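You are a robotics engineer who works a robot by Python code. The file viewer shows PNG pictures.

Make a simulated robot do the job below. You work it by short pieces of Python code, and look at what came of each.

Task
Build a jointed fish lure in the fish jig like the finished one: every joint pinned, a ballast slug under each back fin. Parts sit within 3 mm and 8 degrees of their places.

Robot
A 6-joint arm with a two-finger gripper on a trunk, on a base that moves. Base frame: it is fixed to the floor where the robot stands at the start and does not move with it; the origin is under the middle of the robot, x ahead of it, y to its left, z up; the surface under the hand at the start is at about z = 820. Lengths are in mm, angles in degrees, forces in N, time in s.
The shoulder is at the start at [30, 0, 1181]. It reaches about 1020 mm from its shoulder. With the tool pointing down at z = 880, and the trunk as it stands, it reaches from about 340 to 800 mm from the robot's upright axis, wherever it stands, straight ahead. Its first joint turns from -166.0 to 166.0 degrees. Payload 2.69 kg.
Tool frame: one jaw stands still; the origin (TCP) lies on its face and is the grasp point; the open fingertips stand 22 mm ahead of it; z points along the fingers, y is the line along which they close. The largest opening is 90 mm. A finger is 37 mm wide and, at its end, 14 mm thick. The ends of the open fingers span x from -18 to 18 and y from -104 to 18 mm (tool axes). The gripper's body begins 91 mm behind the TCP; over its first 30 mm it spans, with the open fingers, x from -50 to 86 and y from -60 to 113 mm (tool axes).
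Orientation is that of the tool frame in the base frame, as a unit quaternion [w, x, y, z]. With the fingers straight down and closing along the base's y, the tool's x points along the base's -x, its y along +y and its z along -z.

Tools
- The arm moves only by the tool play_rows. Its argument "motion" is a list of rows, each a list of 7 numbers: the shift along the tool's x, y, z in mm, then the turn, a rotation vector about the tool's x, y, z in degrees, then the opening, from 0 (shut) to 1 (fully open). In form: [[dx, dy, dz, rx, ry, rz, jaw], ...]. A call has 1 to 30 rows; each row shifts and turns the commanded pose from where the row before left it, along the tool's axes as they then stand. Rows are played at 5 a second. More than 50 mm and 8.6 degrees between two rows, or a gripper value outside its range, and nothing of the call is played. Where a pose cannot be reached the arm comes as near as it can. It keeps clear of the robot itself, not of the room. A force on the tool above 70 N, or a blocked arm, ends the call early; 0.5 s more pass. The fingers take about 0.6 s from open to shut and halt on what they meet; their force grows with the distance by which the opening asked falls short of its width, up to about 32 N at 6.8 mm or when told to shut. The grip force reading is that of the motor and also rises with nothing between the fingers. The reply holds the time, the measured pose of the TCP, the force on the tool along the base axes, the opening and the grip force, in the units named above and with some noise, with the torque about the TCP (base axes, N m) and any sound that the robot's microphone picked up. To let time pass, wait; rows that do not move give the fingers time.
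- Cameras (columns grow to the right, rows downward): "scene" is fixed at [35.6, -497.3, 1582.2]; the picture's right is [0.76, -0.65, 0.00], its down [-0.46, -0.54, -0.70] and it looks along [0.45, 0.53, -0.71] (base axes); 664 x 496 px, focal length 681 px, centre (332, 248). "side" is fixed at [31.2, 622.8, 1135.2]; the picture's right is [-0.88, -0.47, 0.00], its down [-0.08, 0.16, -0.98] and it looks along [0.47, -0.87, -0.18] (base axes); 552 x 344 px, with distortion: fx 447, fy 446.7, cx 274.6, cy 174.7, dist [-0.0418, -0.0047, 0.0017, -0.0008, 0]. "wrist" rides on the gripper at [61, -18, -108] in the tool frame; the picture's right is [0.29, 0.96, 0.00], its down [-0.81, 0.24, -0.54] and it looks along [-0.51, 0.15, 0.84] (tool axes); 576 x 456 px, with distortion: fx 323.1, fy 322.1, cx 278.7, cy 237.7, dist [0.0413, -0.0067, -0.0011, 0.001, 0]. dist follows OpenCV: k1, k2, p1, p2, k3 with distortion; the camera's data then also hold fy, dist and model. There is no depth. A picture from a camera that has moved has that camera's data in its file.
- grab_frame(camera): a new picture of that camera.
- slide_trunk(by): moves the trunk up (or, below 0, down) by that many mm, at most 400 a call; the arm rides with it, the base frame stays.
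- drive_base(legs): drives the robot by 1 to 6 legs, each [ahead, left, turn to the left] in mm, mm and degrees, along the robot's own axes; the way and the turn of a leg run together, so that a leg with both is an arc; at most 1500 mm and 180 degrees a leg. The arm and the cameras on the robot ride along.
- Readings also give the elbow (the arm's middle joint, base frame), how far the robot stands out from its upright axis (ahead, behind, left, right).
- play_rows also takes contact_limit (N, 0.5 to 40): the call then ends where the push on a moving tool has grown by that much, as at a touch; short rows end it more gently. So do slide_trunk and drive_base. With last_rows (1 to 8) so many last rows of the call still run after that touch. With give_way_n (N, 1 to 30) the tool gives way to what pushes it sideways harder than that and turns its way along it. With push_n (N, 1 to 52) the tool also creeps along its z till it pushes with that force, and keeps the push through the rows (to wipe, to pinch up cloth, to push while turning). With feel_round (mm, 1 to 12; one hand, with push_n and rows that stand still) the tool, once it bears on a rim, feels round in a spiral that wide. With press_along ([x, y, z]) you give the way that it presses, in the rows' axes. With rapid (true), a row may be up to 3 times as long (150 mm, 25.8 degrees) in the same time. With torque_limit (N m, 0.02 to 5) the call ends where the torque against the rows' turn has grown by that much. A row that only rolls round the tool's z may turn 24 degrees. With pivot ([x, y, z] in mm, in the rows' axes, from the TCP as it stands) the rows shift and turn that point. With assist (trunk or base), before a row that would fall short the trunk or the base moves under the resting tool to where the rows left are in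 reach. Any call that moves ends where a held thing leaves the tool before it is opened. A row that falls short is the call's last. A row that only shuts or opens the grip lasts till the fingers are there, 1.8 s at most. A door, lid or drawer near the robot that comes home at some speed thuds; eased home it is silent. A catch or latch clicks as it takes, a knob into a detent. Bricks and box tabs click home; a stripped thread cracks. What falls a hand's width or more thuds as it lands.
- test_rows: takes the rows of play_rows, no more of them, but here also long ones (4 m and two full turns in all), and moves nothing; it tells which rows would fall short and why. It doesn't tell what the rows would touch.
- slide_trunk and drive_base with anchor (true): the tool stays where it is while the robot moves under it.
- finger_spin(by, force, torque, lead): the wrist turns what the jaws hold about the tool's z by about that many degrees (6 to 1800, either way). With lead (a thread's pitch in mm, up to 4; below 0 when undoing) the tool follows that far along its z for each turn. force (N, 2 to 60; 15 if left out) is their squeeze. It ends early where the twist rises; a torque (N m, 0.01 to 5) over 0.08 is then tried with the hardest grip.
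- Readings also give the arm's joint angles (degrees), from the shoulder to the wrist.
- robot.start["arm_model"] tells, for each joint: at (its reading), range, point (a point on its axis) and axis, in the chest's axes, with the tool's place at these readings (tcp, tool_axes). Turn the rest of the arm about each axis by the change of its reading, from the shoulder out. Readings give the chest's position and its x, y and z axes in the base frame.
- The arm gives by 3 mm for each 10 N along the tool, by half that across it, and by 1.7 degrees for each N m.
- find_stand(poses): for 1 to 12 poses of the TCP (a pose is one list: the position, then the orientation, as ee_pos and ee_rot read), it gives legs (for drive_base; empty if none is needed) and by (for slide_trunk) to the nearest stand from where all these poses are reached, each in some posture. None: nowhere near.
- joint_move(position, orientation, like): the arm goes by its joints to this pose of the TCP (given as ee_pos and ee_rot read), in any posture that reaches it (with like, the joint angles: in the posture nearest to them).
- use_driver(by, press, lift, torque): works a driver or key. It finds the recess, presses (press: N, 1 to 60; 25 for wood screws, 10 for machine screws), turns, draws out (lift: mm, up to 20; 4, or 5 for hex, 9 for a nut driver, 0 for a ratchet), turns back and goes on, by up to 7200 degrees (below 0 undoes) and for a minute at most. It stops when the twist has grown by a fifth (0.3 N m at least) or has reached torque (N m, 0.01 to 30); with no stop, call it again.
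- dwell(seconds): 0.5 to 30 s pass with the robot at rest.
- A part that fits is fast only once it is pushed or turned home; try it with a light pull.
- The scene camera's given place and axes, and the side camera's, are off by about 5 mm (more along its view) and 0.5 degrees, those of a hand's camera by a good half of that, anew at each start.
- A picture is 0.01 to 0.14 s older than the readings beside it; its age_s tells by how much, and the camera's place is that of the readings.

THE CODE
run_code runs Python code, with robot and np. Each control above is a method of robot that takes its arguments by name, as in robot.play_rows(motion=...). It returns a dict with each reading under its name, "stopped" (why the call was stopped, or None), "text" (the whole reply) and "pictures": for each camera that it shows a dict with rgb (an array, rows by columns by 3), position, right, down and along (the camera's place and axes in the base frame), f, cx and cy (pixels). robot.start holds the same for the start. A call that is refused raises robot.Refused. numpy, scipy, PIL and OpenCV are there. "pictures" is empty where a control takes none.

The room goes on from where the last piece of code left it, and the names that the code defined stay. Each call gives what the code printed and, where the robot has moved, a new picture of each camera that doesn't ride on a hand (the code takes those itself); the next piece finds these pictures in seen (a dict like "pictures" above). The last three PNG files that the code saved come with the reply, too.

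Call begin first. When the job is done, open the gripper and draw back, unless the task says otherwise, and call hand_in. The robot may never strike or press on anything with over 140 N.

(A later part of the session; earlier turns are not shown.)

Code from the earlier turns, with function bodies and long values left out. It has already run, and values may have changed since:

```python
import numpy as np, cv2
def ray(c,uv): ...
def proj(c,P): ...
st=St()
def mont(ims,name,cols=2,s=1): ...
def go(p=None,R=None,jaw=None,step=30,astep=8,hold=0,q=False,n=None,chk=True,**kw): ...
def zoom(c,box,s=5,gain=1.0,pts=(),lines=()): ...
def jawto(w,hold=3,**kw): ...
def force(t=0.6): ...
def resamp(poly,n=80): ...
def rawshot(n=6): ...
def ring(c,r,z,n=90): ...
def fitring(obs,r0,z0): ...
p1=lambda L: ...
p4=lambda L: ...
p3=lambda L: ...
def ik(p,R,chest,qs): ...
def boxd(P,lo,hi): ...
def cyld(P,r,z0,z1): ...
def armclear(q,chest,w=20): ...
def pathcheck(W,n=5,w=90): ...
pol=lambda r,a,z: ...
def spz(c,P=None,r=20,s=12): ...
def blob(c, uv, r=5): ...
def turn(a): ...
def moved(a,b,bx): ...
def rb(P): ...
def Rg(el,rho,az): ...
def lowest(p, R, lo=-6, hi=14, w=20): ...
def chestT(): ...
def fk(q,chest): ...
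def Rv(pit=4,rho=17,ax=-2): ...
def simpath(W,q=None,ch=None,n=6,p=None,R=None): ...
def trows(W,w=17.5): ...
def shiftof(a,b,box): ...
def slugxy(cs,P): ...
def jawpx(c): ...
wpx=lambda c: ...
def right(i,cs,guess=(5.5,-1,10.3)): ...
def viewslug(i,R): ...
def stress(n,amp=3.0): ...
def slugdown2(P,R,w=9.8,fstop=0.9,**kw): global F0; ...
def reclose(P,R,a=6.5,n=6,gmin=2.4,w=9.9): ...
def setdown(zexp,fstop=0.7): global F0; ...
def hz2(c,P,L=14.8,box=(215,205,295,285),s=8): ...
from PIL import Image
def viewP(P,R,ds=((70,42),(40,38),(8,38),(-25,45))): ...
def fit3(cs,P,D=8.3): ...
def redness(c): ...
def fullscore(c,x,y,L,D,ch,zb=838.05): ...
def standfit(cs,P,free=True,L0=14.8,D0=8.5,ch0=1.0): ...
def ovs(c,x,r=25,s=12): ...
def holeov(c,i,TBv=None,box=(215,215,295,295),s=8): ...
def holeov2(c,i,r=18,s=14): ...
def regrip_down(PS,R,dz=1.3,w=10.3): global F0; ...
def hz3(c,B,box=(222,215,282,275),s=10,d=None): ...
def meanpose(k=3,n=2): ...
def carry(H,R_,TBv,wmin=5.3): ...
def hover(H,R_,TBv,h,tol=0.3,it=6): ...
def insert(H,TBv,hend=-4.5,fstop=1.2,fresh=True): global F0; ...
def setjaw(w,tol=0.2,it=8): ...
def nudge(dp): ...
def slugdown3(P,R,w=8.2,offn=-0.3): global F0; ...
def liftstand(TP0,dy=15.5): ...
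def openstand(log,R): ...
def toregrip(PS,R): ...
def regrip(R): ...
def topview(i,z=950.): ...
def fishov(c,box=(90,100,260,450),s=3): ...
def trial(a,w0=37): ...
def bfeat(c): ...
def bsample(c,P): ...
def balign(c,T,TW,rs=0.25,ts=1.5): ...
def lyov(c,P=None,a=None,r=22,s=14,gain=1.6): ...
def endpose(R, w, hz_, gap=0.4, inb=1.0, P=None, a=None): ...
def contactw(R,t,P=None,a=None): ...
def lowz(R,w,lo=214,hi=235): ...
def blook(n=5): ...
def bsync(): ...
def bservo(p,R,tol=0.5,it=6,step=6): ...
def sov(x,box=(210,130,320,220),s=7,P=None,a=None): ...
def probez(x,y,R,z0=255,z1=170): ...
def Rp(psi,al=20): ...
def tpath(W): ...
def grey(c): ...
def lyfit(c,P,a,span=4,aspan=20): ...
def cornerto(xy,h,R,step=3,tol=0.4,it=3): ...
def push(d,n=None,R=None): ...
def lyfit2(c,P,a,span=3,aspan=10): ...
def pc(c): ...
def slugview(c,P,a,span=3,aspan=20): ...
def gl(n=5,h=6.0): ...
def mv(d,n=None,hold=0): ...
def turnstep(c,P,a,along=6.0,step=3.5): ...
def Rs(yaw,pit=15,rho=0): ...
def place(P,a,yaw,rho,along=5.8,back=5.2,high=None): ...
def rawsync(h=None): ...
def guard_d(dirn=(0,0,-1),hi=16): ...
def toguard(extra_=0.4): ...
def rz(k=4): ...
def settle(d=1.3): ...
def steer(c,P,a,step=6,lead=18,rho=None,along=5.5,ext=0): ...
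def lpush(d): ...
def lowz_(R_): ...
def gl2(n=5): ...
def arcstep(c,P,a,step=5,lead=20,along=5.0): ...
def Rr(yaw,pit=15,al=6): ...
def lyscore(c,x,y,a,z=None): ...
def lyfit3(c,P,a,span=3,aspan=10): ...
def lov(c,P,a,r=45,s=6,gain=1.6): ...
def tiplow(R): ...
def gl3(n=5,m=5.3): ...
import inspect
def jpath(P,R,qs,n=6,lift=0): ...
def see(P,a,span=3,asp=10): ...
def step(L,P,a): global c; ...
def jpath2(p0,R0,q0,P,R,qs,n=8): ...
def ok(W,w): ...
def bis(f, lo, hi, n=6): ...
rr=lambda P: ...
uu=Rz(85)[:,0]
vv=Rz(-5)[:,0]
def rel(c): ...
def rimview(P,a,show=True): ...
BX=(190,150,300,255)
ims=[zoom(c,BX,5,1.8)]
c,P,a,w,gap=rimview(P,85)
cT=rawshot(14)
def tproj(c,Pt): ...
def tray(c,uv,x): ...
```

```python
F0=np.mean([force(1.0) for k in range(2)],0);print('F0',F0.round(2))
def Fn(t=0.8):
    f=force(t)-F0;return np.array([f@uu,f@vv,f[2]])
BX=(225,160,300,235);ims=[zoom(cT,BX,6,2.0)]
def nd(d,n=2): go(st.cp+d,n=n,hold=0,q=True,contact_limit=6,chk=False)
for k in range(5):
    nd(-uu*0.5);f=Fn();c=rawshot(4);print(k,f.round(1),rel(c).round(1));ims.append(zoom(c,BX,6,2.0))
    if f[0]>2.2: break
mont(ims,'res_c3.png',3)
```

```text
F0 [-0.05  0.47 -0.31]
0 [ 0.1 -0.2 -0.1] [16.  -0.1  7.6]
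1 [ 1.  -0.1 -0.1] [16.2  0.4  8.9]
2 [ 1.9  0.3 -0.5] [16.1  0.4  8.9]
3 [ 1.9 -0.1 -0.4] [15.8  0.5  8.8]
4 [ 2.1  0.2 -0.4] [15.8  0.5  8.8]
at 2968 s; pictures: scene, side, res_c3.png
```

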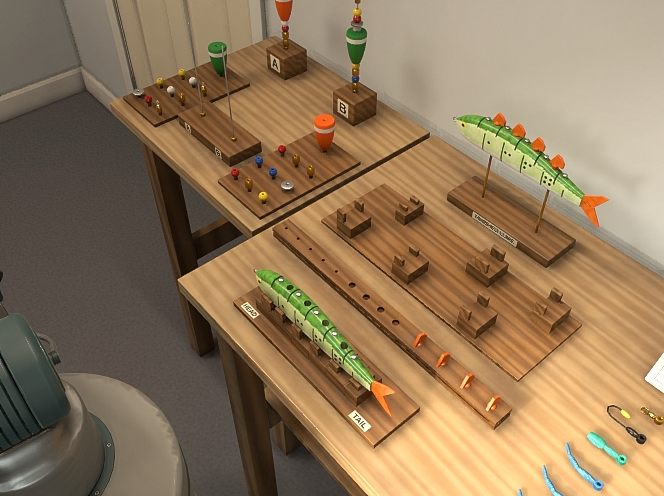

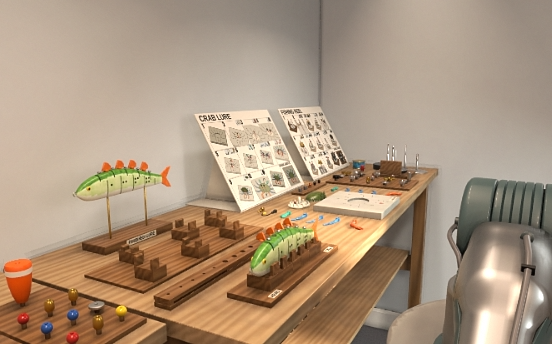

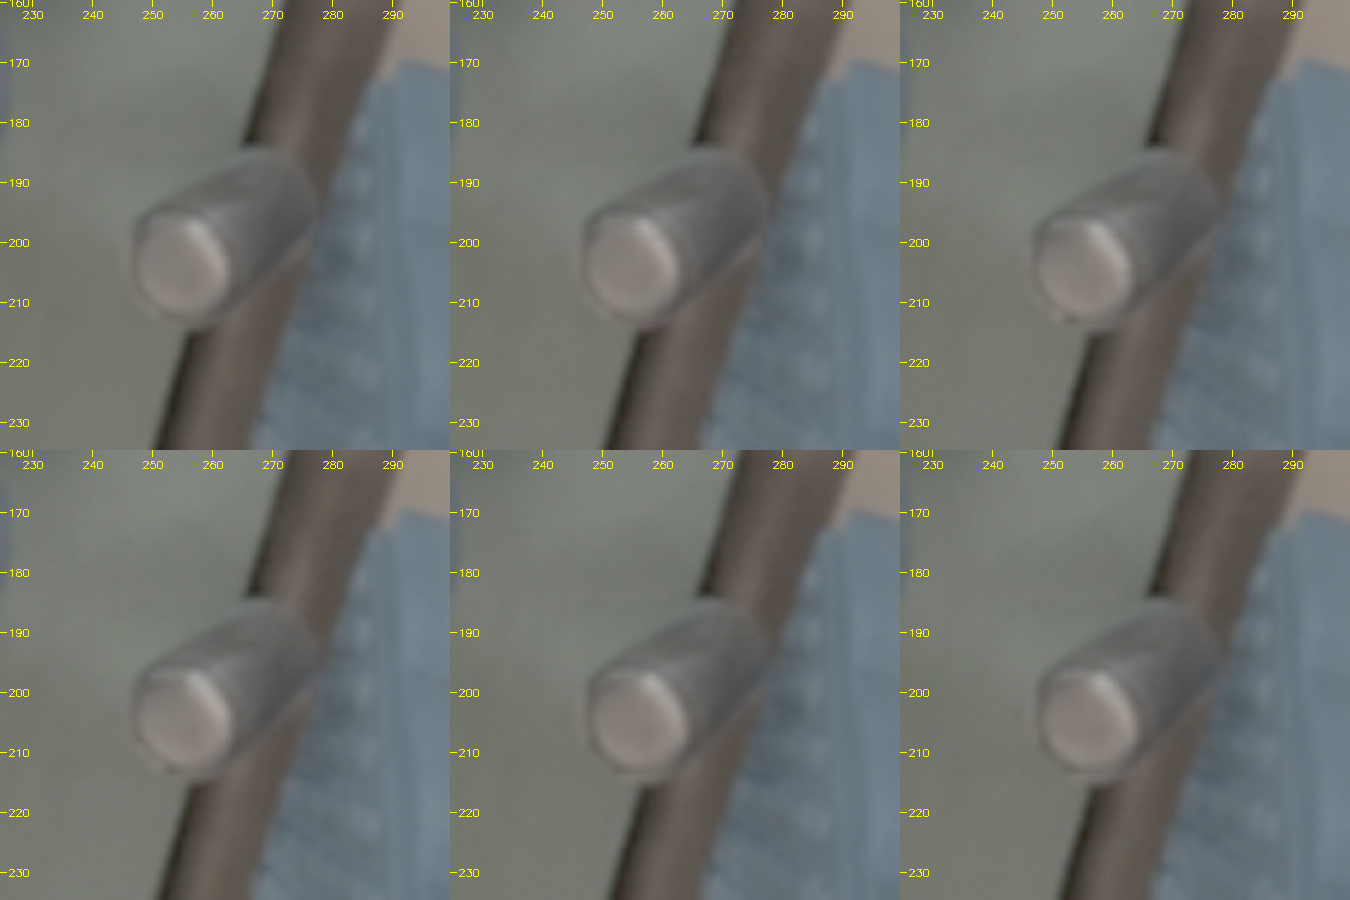

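```python
print('in',guard_d(-uu),'down',guard_d())
go(jaw=32/90,hold=1,q=True,chk=False);print(Fn().round(1));go(jaw=44/90,hold=1,q=True,chk=False);f=Fn();c=rawshot(6);print(f.round(1),rel(c).round(1))
print('in',guard_d(-uu),'down',guard_d(),'along z',guard_d(st.cR[:,2]))
Image.fromarray(zoom(c,BX,8,2.0)).save('res_c4.png')
```

```text
in 1.0750000000000002 down 0.3250000000000002
[ 2.8 -0.2 -0.7]
[ 3.7  0.4 -0.4] [14.7  0.4  8. ]
in 1.0750000000000002 down 6.825 along z 3.325
at 2971 s; pictures: scene, side, res_c4.png
```

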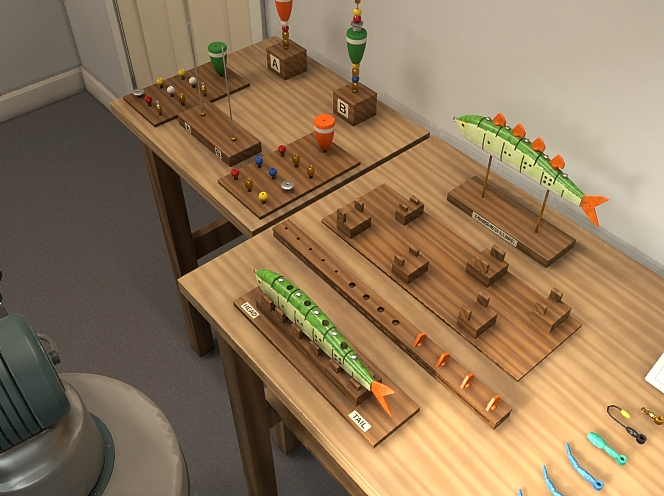

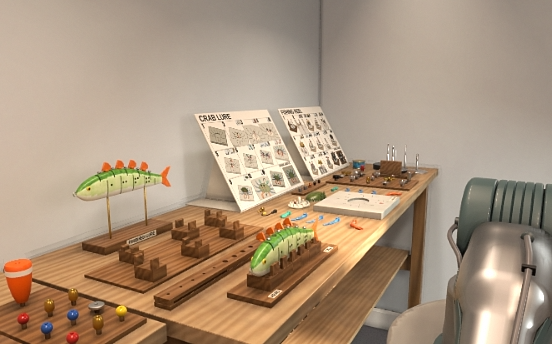

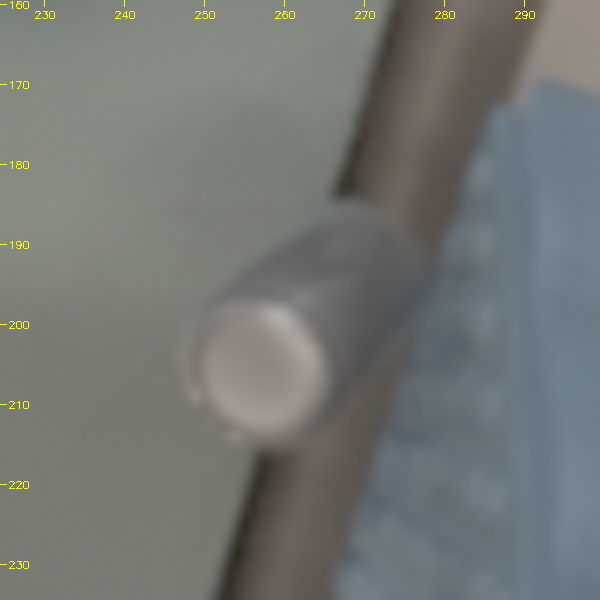

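```python
ims=[]
for k in range(4):
    nd(np.array([0,0,-0.7])-uu*0.12);f=Fn();c=rawshot(4);print(k,f.round(1),rel(c).round(1));ims.append(zoom(c,BX,6,2.0))
    if f[0]<1.5 or f[0]>7: break
mont(ims,'res_c5.png',2)
```

```text
0 [ 3.5  0.3 -0.5] [14.7  0.4  8. ]
1 [ 2.3  0.2 -0.6] [14.5 -0.3  7.5]
2 [ 2.3  0.2 -0.8] [14.3 -0.1  7.3]
3 [ 1.8  0.5 -0.2] [14.3 -0.2  6.5]
at 2977 s; pictures: scene, side, res_c5.png
```

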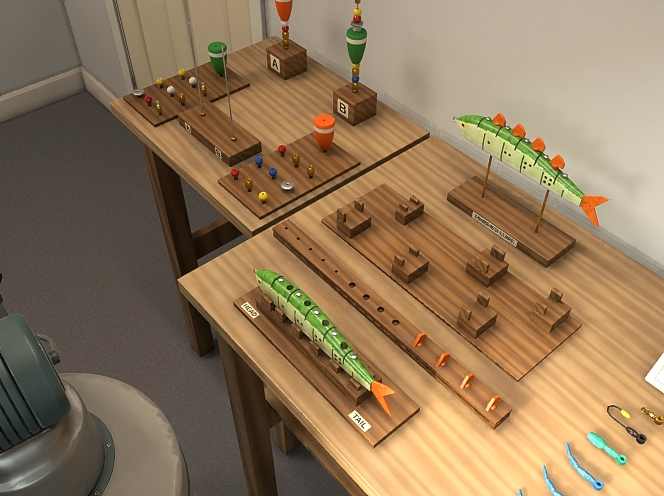

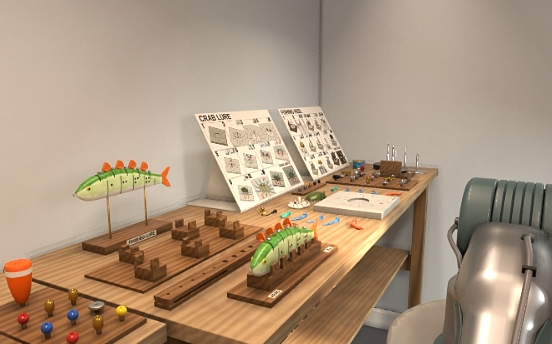

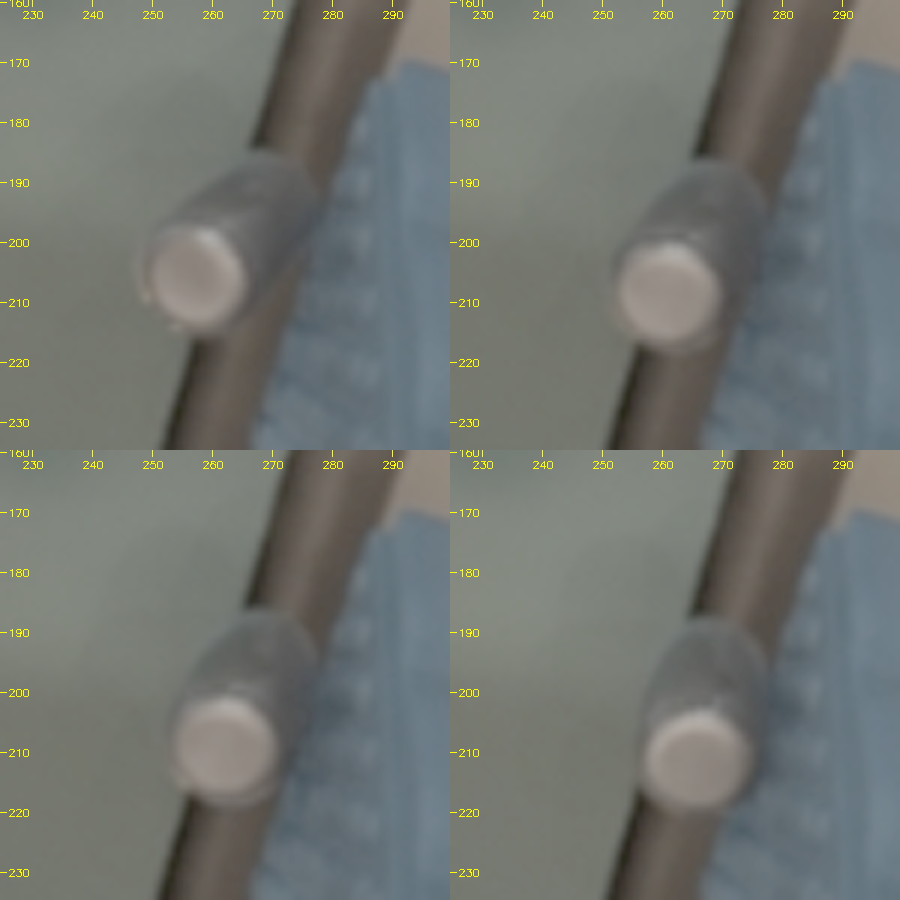

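```python
go(jaw=58/90,hold=1,q=True,chk=False);go(jaw=72/90,hold=1,q=True,chk=False);print(Fn().round(1),'in',guard_d(-uu),'down',guard_d())
BX=(235,170,300,240);ims=[]
for k in range(6):
    nd(np.array([0,0,-0.7])-uu*(0.2 if k<3 else 0.0));f=Fn();c=rawshot(4);print(k,f.round(1),rel(c).round(1));ims.append(zoom(c,BX,6,2.0))
    if f[0]>7: break
print('in',guard_d(-uu),'down',guard_d())
print([tproj(c,(2.5,-4.05,z)).round(1) for z in (0,2,4,6,8)])
mont(ims,'res_c6.png',3)
```

```text
[ 2.1  0.2 -0. ] in 1.0750000000000002 down 12.575
0 [ 2.5 -0.   0.2] [13.9 -0.6  6.4]
1 [1.7 0.2 0.6] [13.5  0.6  5.2]
2 [1.2 0.3 0.6] [15.  -1.   2.9]
3 [2.1 0.1 0.1] [14.7 -0.8  2.9]
4 [1.2 0.3 0.2] [13.4 -1.2  3.4]
5 [1.1 0.2 0.2] [13.4 -0.4  3.4]
in 0.5750000000000002 down 12.575
[array([[264.7, 216.6]]), array([[264.9, 214.2]]), array([[265.1, 211.8]]), array([[265.3, 209.4]]), array([[265.5, 207.1]])]
at 2988 s; pictures: scene, side, res_c6.png
```

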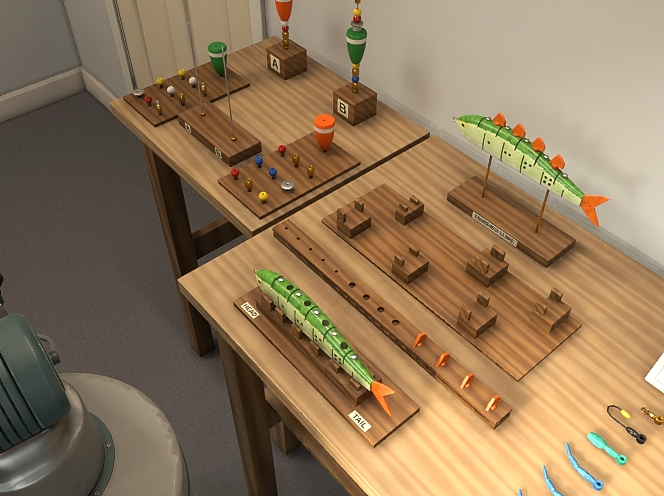

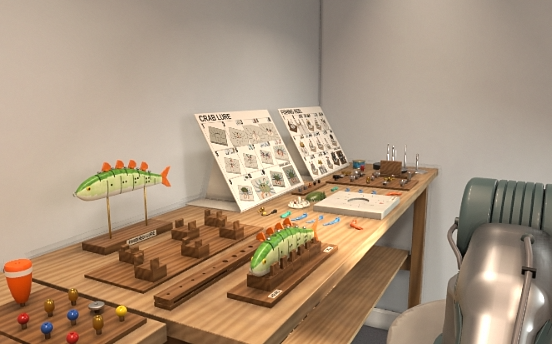

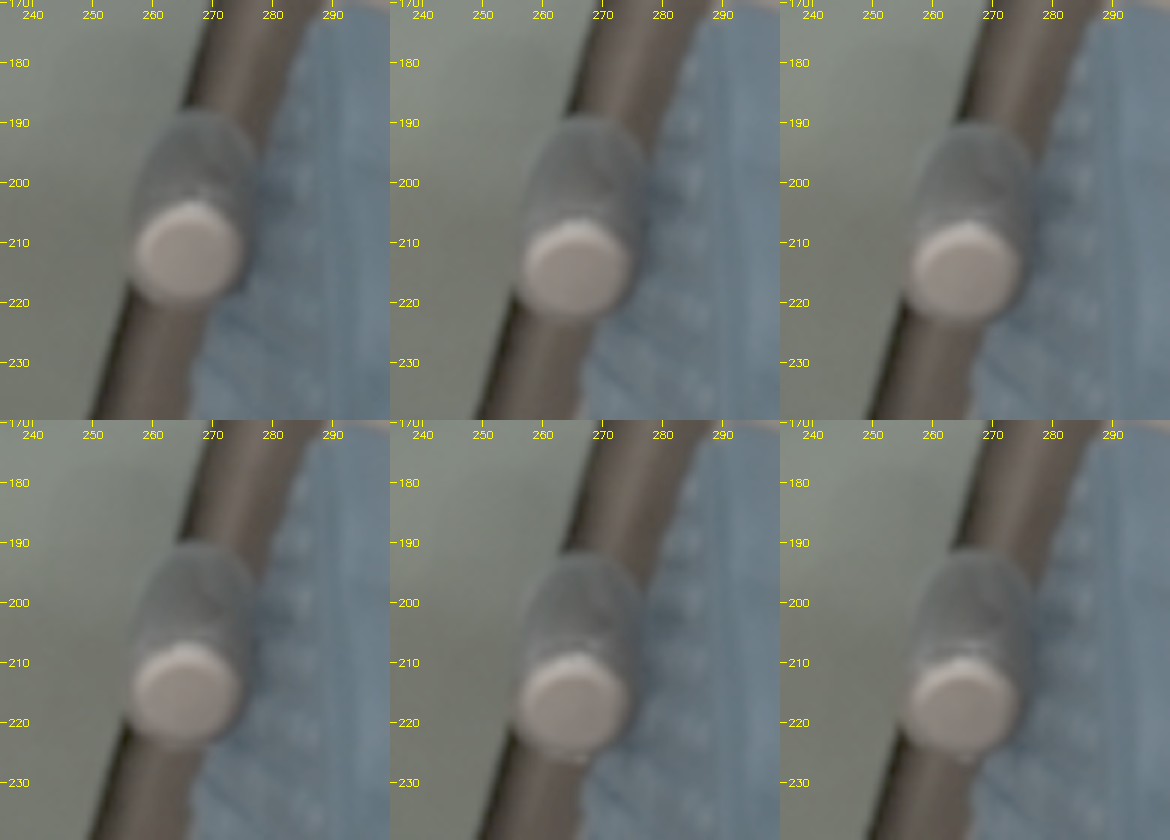

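```python
ims=[];al=24;TP=np.array([0,0,22.])
for k in range(6):
    al-=0.7;Rn=Rp(85,al);pn=st.cp+st.cR@TP-Rn@TP+[0,0,-0.8]-uu*0.1
    go(pn,Rn,n=2,q=True,contact_limit=6,chk=False);f=Fn();c=rawshot(4);print(k,round(al,1),f.round(1),rel(c).round(1));ims.append(zoom(c,BX,6,2.0))
    if f[0]>6: break
print('in',guard_d(-uu),'down',guard_d(),st.last['joint angles'])
mont(ims,'res_c7.png',3)
```

```text
0 23.3 [ 1.9 -0.4  0.2] [12.8 -0.1  1.9]
1 22.6 [ 2.2 -0.   0.4] [11.7 -0.4  1.4]
2 21.9 [ 1.5 -0.1  0.1] [13.5  0.5  1.4]
3 21.2 [ 1.  -0.1  0.1] [11.4 -0.4  0.8]
4 20.5 [ 0.8  0.4 -0. ] [12.7 -0.2 -2.8]
5 19.8 [0.1 0.6 0.1] [11.1 -0.6 -1.7]
in 0.07500000000000018 down 7.325 [-31.4, 110.3, 0.0, 80.3, 2.5, 9.1, 89.0]
at 2997 s; pictures: scene, side, res_c7.png
```

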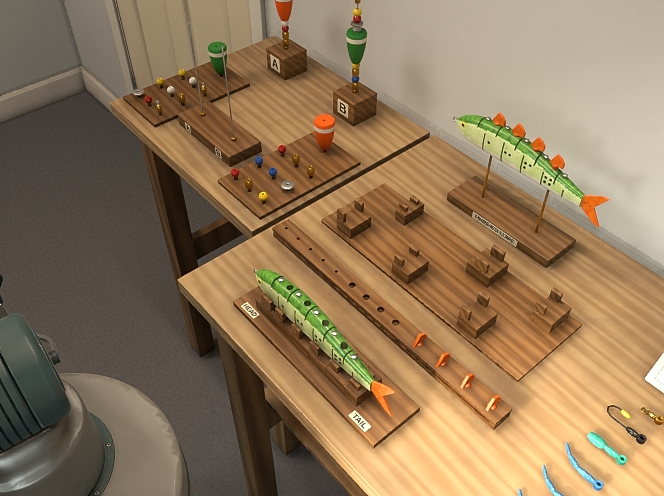

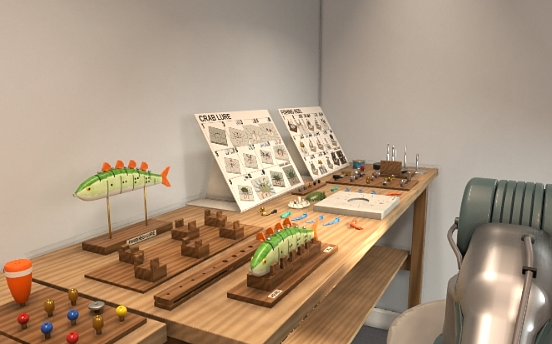

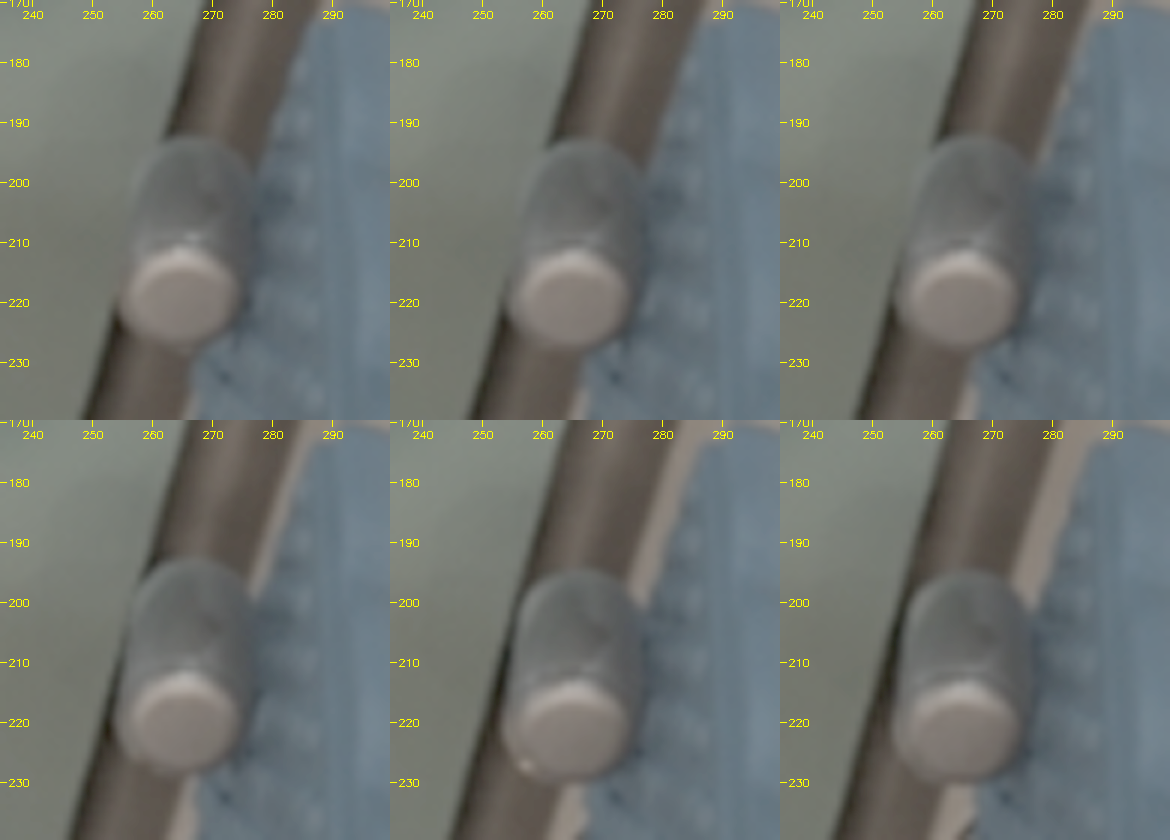

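```python
ims=[]
for k in range(6):
    nd(np.array([0,0,1.7]),n=3);f=Fn();c=rawshot(4);print(k,f.round(1),rel(c).round(1));ims.append(zoom(c,BX,6,2.0))
    if f[0]>6: break
print('in',guard_d(-uu),'down',guard_d(),st.last['joint angles'])
mont(ims,'res_c8.png',3)
```

```text
0 [ 1.   0.  -0.2] [10.4 -0.   0.4]
1 [1.8 0.1 0.2] [11.7  0.2  0.2]
2 [ 2.1  0.3 -0.2] [11.3 -1.   2. ]
3 [ 1.5 -0.2 -0.8] [10.4  0.4  5.2]
4 [ 2.7 -0.5 -1.2] [11.3 -1.8  5.9]
5 [ 3.  -0.5 -1.2] [12.2 -1.2  7.8]
in -0.17499999999999982 down 12.575 [-31.4, 109.0, 0.0, 82.3, 2.8, 8.3, 88.8]
at 3008 s; pictures: scene, side, res_c8.png
```

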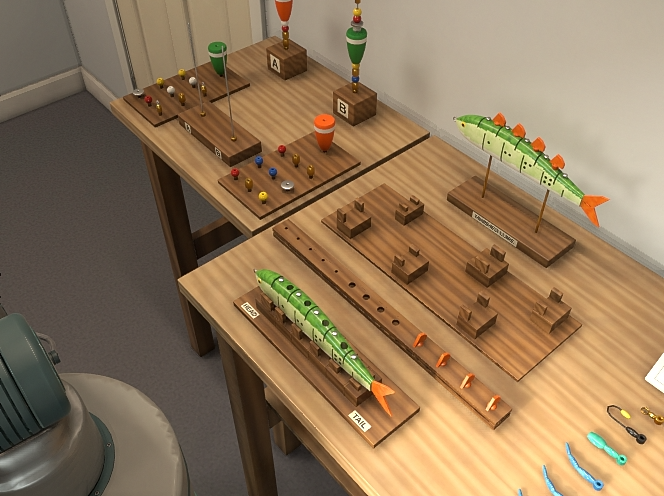

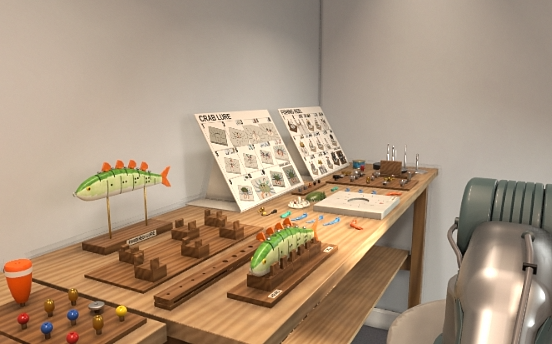

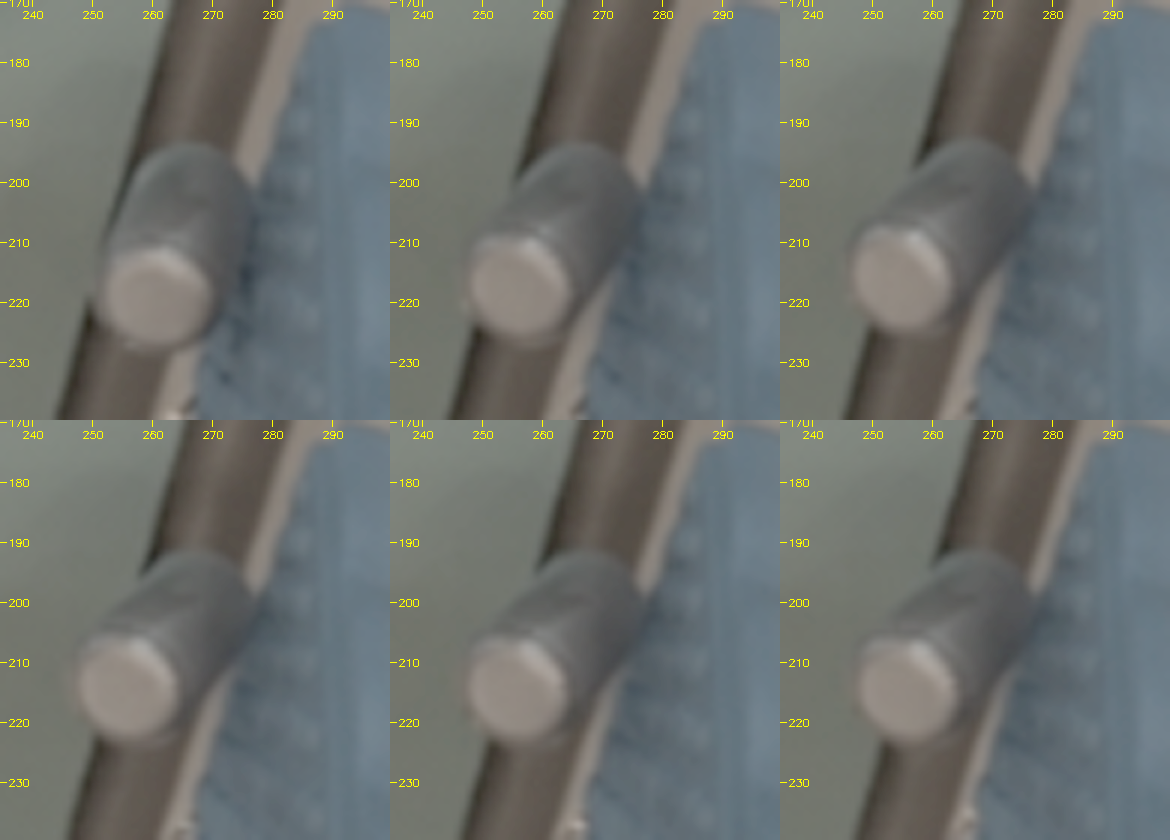

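```python
ims=[];BX=(215,160,300,245)
for k in range(3):
    nd(np.array([0,0,1.5]),n=3);f=Fn(0.5);c=rawshot(4);print(k,f.round(1),rel(c).round(1));ims.append(zoom(c,BX,5,2.0))
for w_ in (50,32,22,17):
    go(jaw=w_/90,hold=1,q=True,chk=False)
f=Fn(0.5);c=rawshot(6);print(f.round(1),rel(c).round(1),st.last['gripper_width']);ims.append(zoom(c,BX,5,2.0))
print('in',guard_d(-uu),'down',guard_d())
mont(ims,'res_c9.png',2)
```

```text
0 [ 1.9  0.4 -0.7] [11.7 -0.5  8.7]
1 [ 3.2 -0.5 -0.7] [12.1 -1.  10.2]
2 [ 3.5 -0.7 -0.6] [10.9 -0.7 11.8]
[ 3.3 -0.1 -0.5] [12.9 -0.7 11.8] 16.4
in 0.07500000000000018 down 0.3250000000000002
at 3016 s; pictures: scene, side, res_c9.png
```

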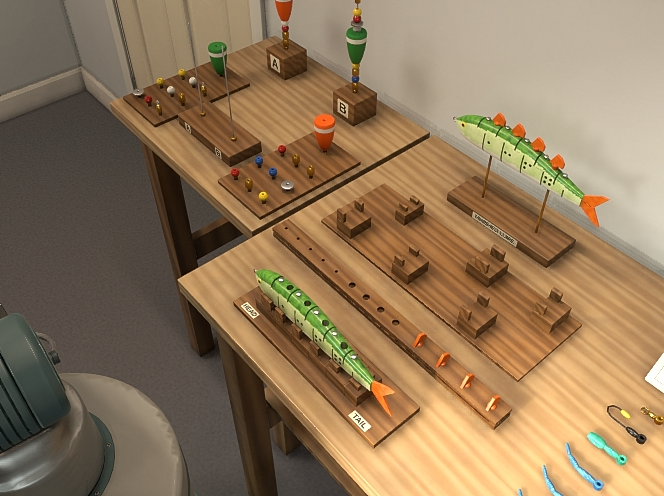

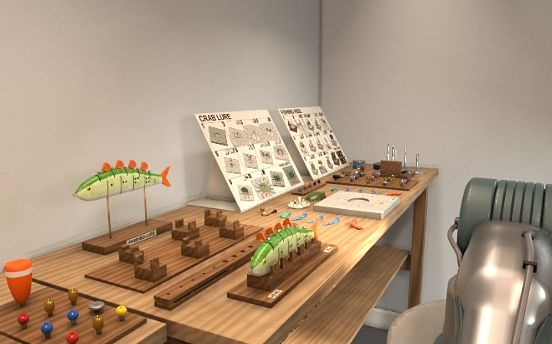

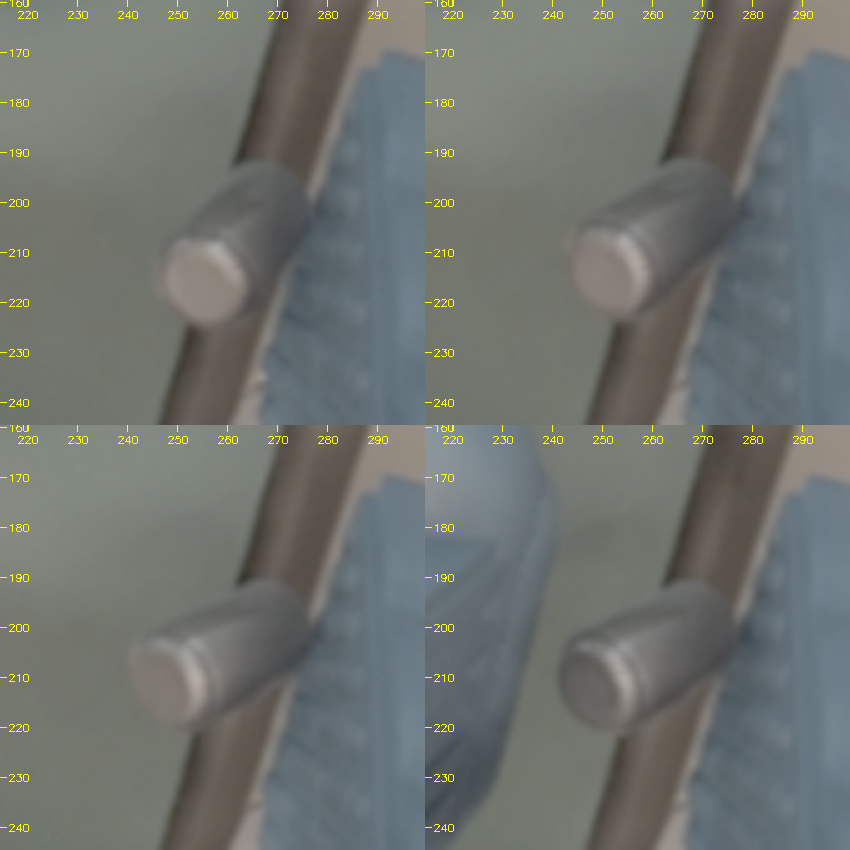

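```python
ims=[zoom(c,BX,5,2.0)]
for k in range(5):
    f=Fn(5);c=rawshot(4);print(k,f.round(1),rel(c).round(1));ims.append(zoom(c,BX,5,2.0))
mont(ims,'res_d1.png',3)
```

```text
0 [ 3.2 -0.2 -0.5] [12.9 -0.7 11.7]
1 [ 3.1 -0.1 -0.5] [12.9 -0.7 11.7]
2 [ 3.2 -0.1 -0.4] [12.9 -0.7 11.7]
3 [ 3.1 -0.2 -0.5] [12.9 -0.7 11.7]
4 [ 3.  -0.2 -0.5] [12.9 -0.7 11.7]
at 3041 s; pictures: scene, side, res_d1.png
```

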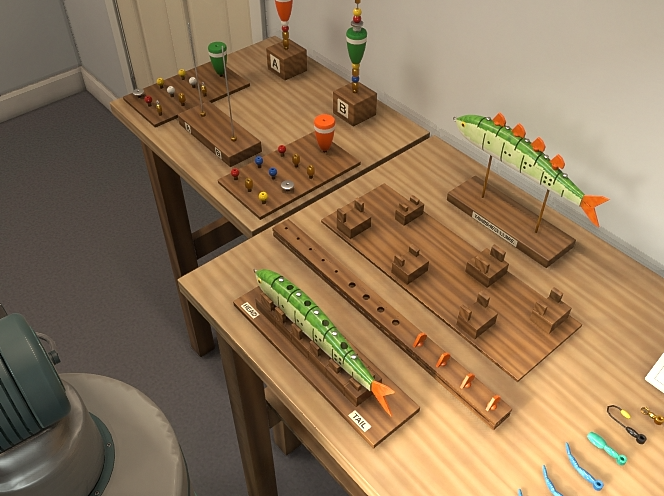

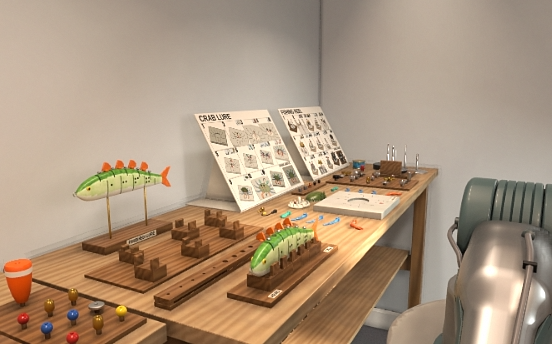

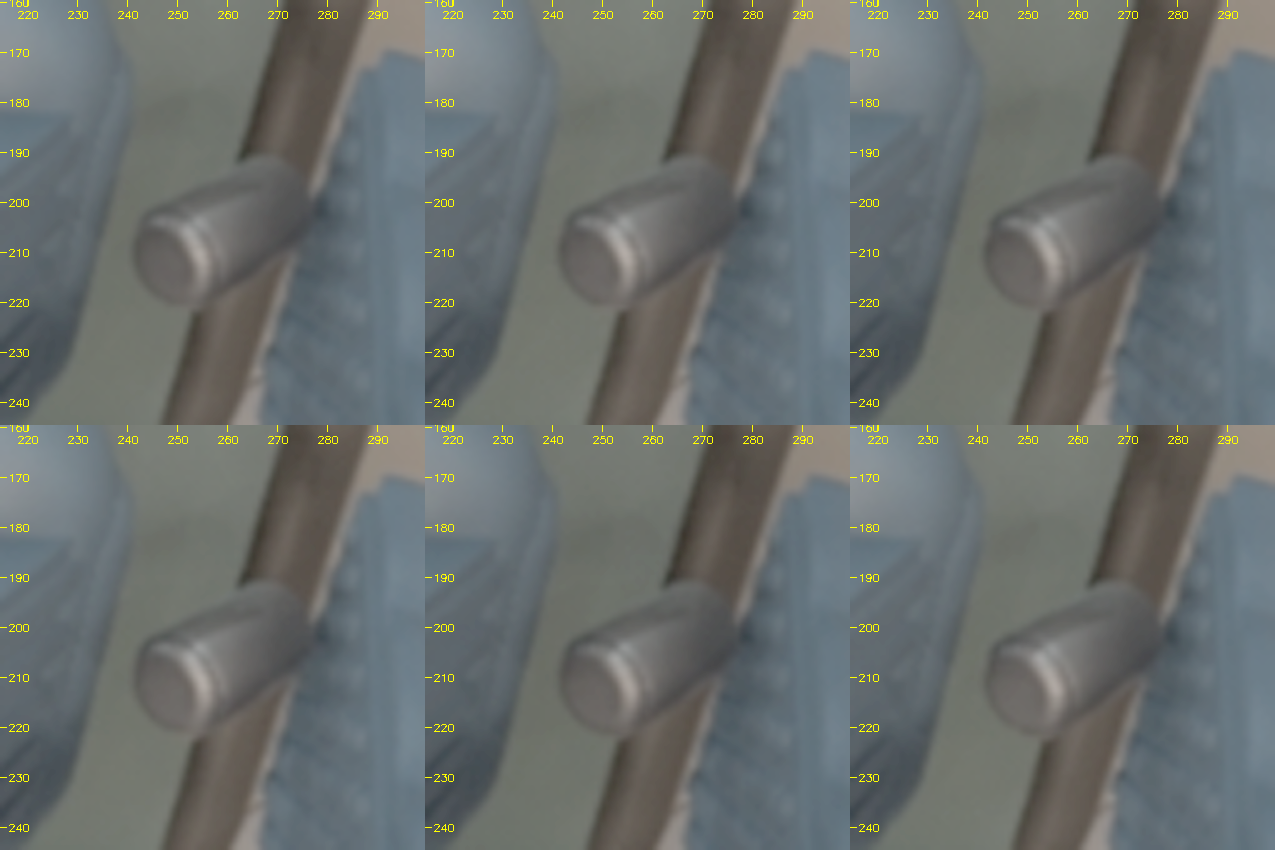

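```python
nd(np.array([0,0,0.3]),n=1)
go(jaw=13.2/90,hold=2,q=True,chk=False);f=Fn(0.8);c=rawshot(5);print(f.round(1),rel(c).round(1),st.last['gripper_width'],st.last['grip_force']);ims=[zoom(c,BX,5,2.0)]
for k in range(2):
    nd(np.array([0,0,1.2]),n=3);f=Fn(0.6);c=rawshot(4);print(k,f.round(1),rel(c).round(1),st.last['gripper_width'],st.last['grip_force']);ims.append(zoom(c,BX,5,2.0))
mont(ims,'res_d2.png',3)
```

```text
[ 0.7 -0.2 -0.1] [11.6 -0.5 12.9] 13.7 0.0
0 [ 2.4 -0.4 -0.2] [10.5 -1.4 13.7] 13.7 0.4
1 [ 1.5 -0.6 -0.5] [10.8  1.5 14. ] 13.7 0.2
at 3046 s; pictures: scene, side, res_d2.png
```

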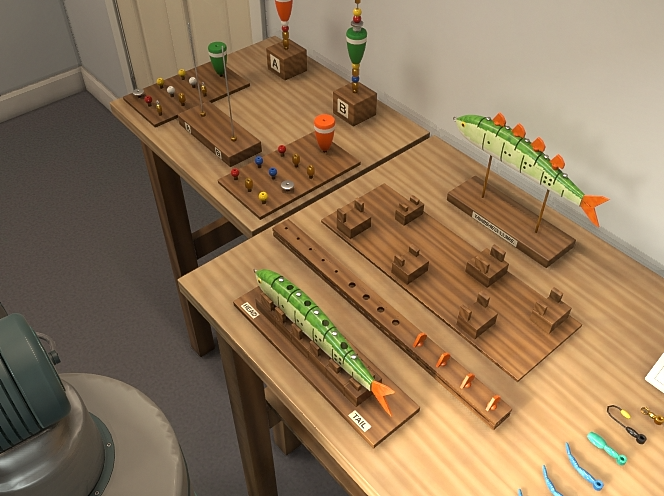

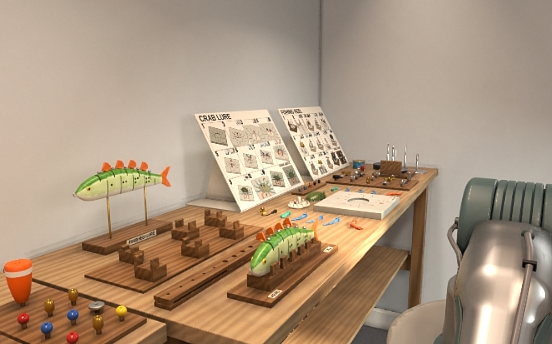

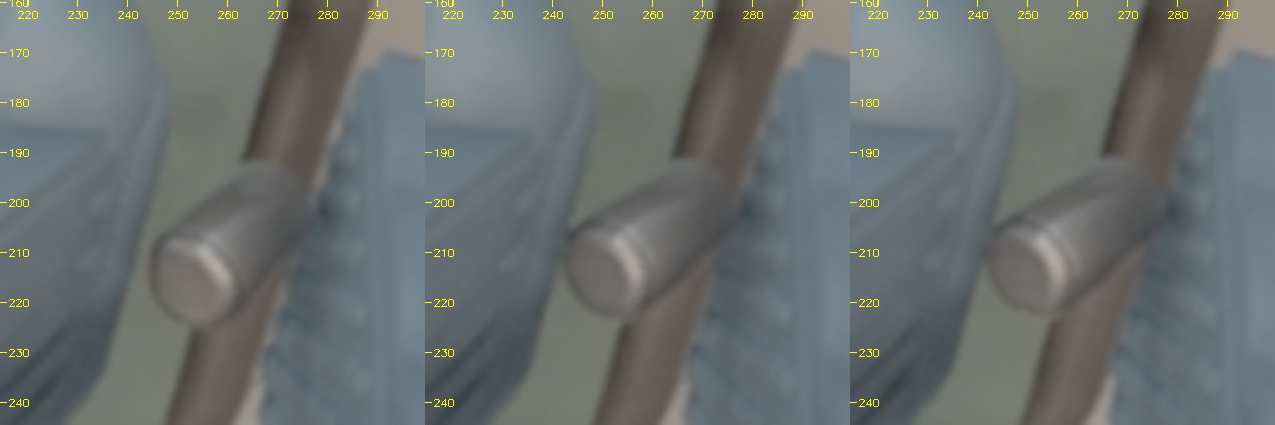

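```python
ims=[]
def obs(t=0.6):
    f=Fn(t);c=rawshot(4);print(f.round(1),rel(c).round(1),st.last['gripper_width'],st.last['grip_force']);ims.append(zoom(c,BX,5,2.0));return f,c
for k in range(2):
    nd(np.array([0,0,0.8]),n=2);f,c=obs()
    if f[0]<0.4: break
print('down room',guard_d())
for k in range(3):
    nd(np.array([0,0,-1.0]),n=2);f,c=obs()
print('down room',guard_d())
mont(ims,'res_d3.png',3)
```

```text
[-0.6  0.1  0.4] [12.5 -0.7 16.3] 13.7 0.1
down room 3.825
[-0.6  0.1  0.1] [12.8 -1.  15.4] 13.7 0.1
[-0.5  0.2  0.4] [11.5  0.2 13.5] 13.7 0.0
[-0.5 -0.3  0.3] [11.9 -0.2 13.9] 13.7 0.2
down room 0.5750000000000002
at 3052 s; pictures: scene, side, res_d3.png
```

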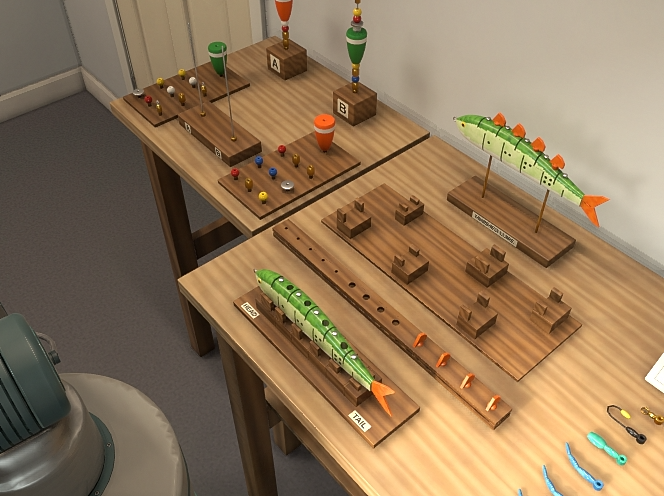

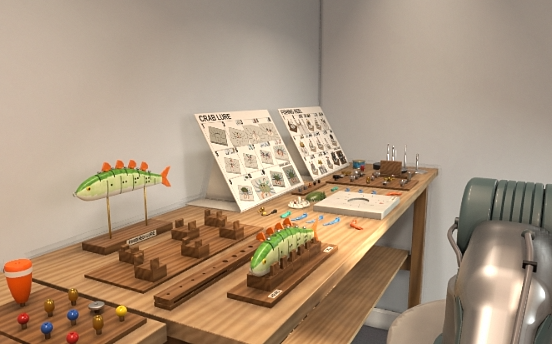

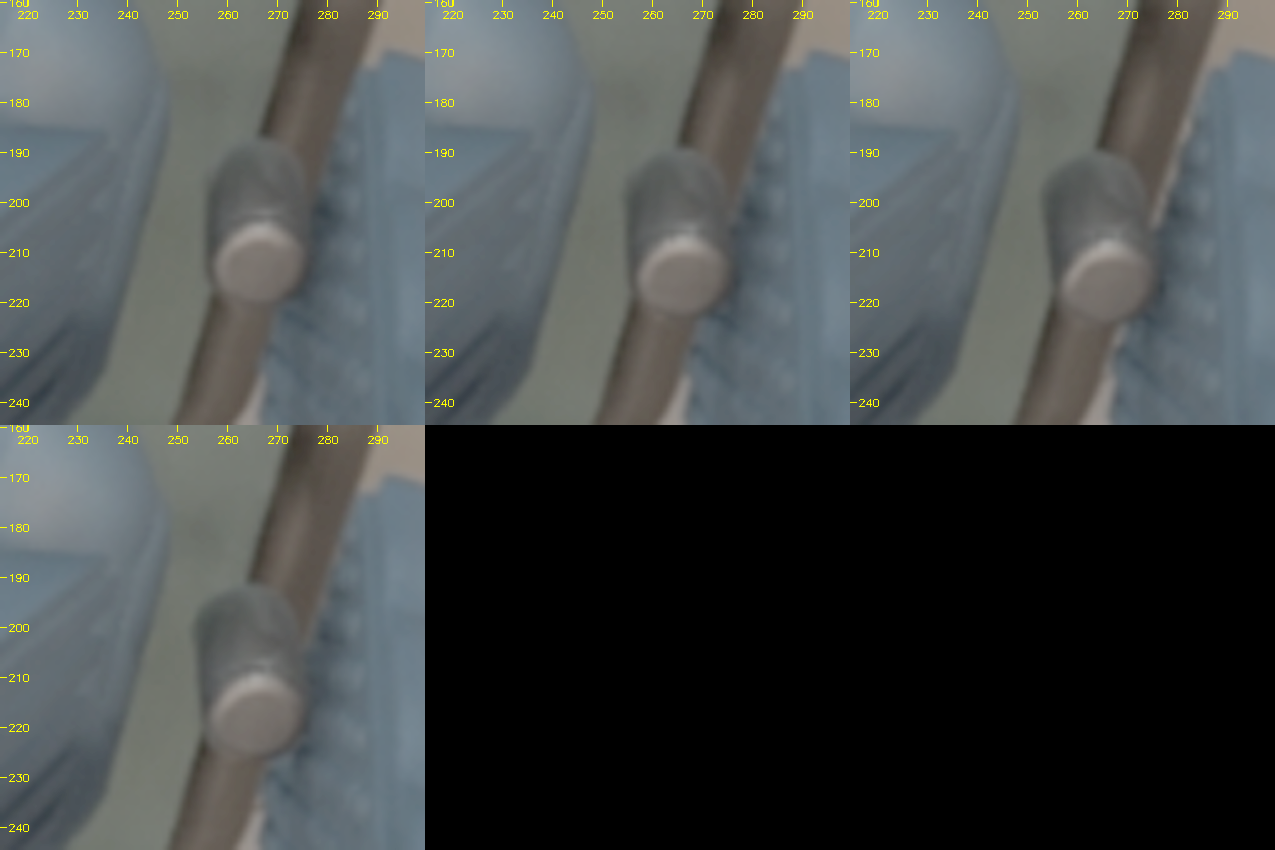

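```python
ims=[];BX=(225,160,300,245)
go(jaw=10.2/90,hold=2,q=True,chk=False);f,c=obs()
go(jaw=6.8/90,hold=3,q=True,chk=False);f,c=obs();f,c=obs(1.5)
mont(ims,'res_d4.png',3)
```

```text
[-0.4  0.1  0. ] [12.2 -0.2 13.7] 10.5 0.0
[-0.3  0.4  0.8] [12.1  0.3 12.7] 8.1 4.0
[-0.5  0.3  0.3] [12.1  0.3 12.7] 8.1 4.3
at 3056 s; pictures: scene, side, res_d4.png
```

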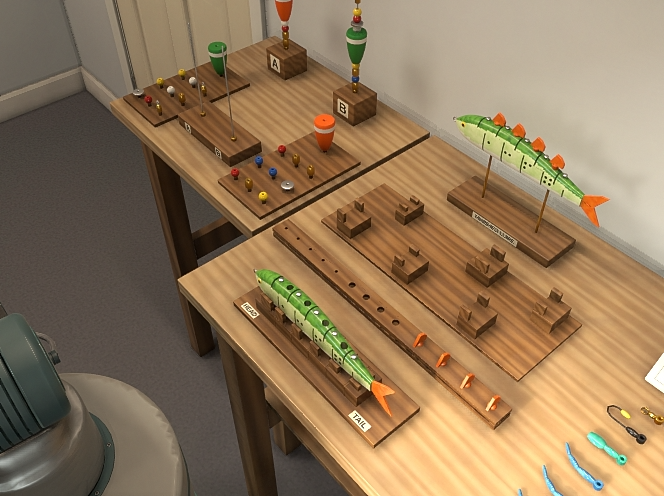

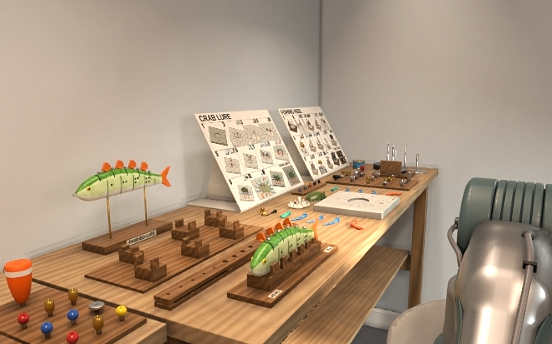

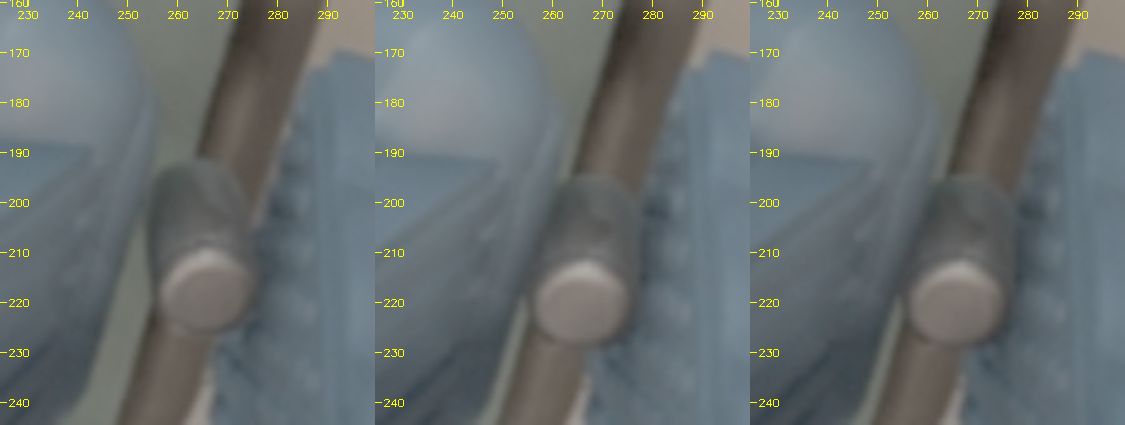

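```python
ims=[]
nd(np.array([0,0,0.5]),n=1)
go(jaw=3.6/90,hold=3,q=True,chk=False);f,c=obs();f,c=obs(1.5)
for k in range(2):
    nd(np.array([0,0,3.0]),n=3);f,c=obs()
mont(ims,'res_d5.png',4)
```

```text
[-0.3 -0.2  0.2] [11.9 -1.2 12.9] 7.5 17.7
[-0.5  0.1  0.3] [11.8 -1.2 12.9] 7.5 17.7
[-0.6  0.1  0.3] [11.7 -1.7 16.6] 7.5 17.9
[-0.3 -0.1  0.5] [12.2 -0.6 18.1] 7.5 17.6
at 3063 s; pictures: scene, side, res_d5.png
```

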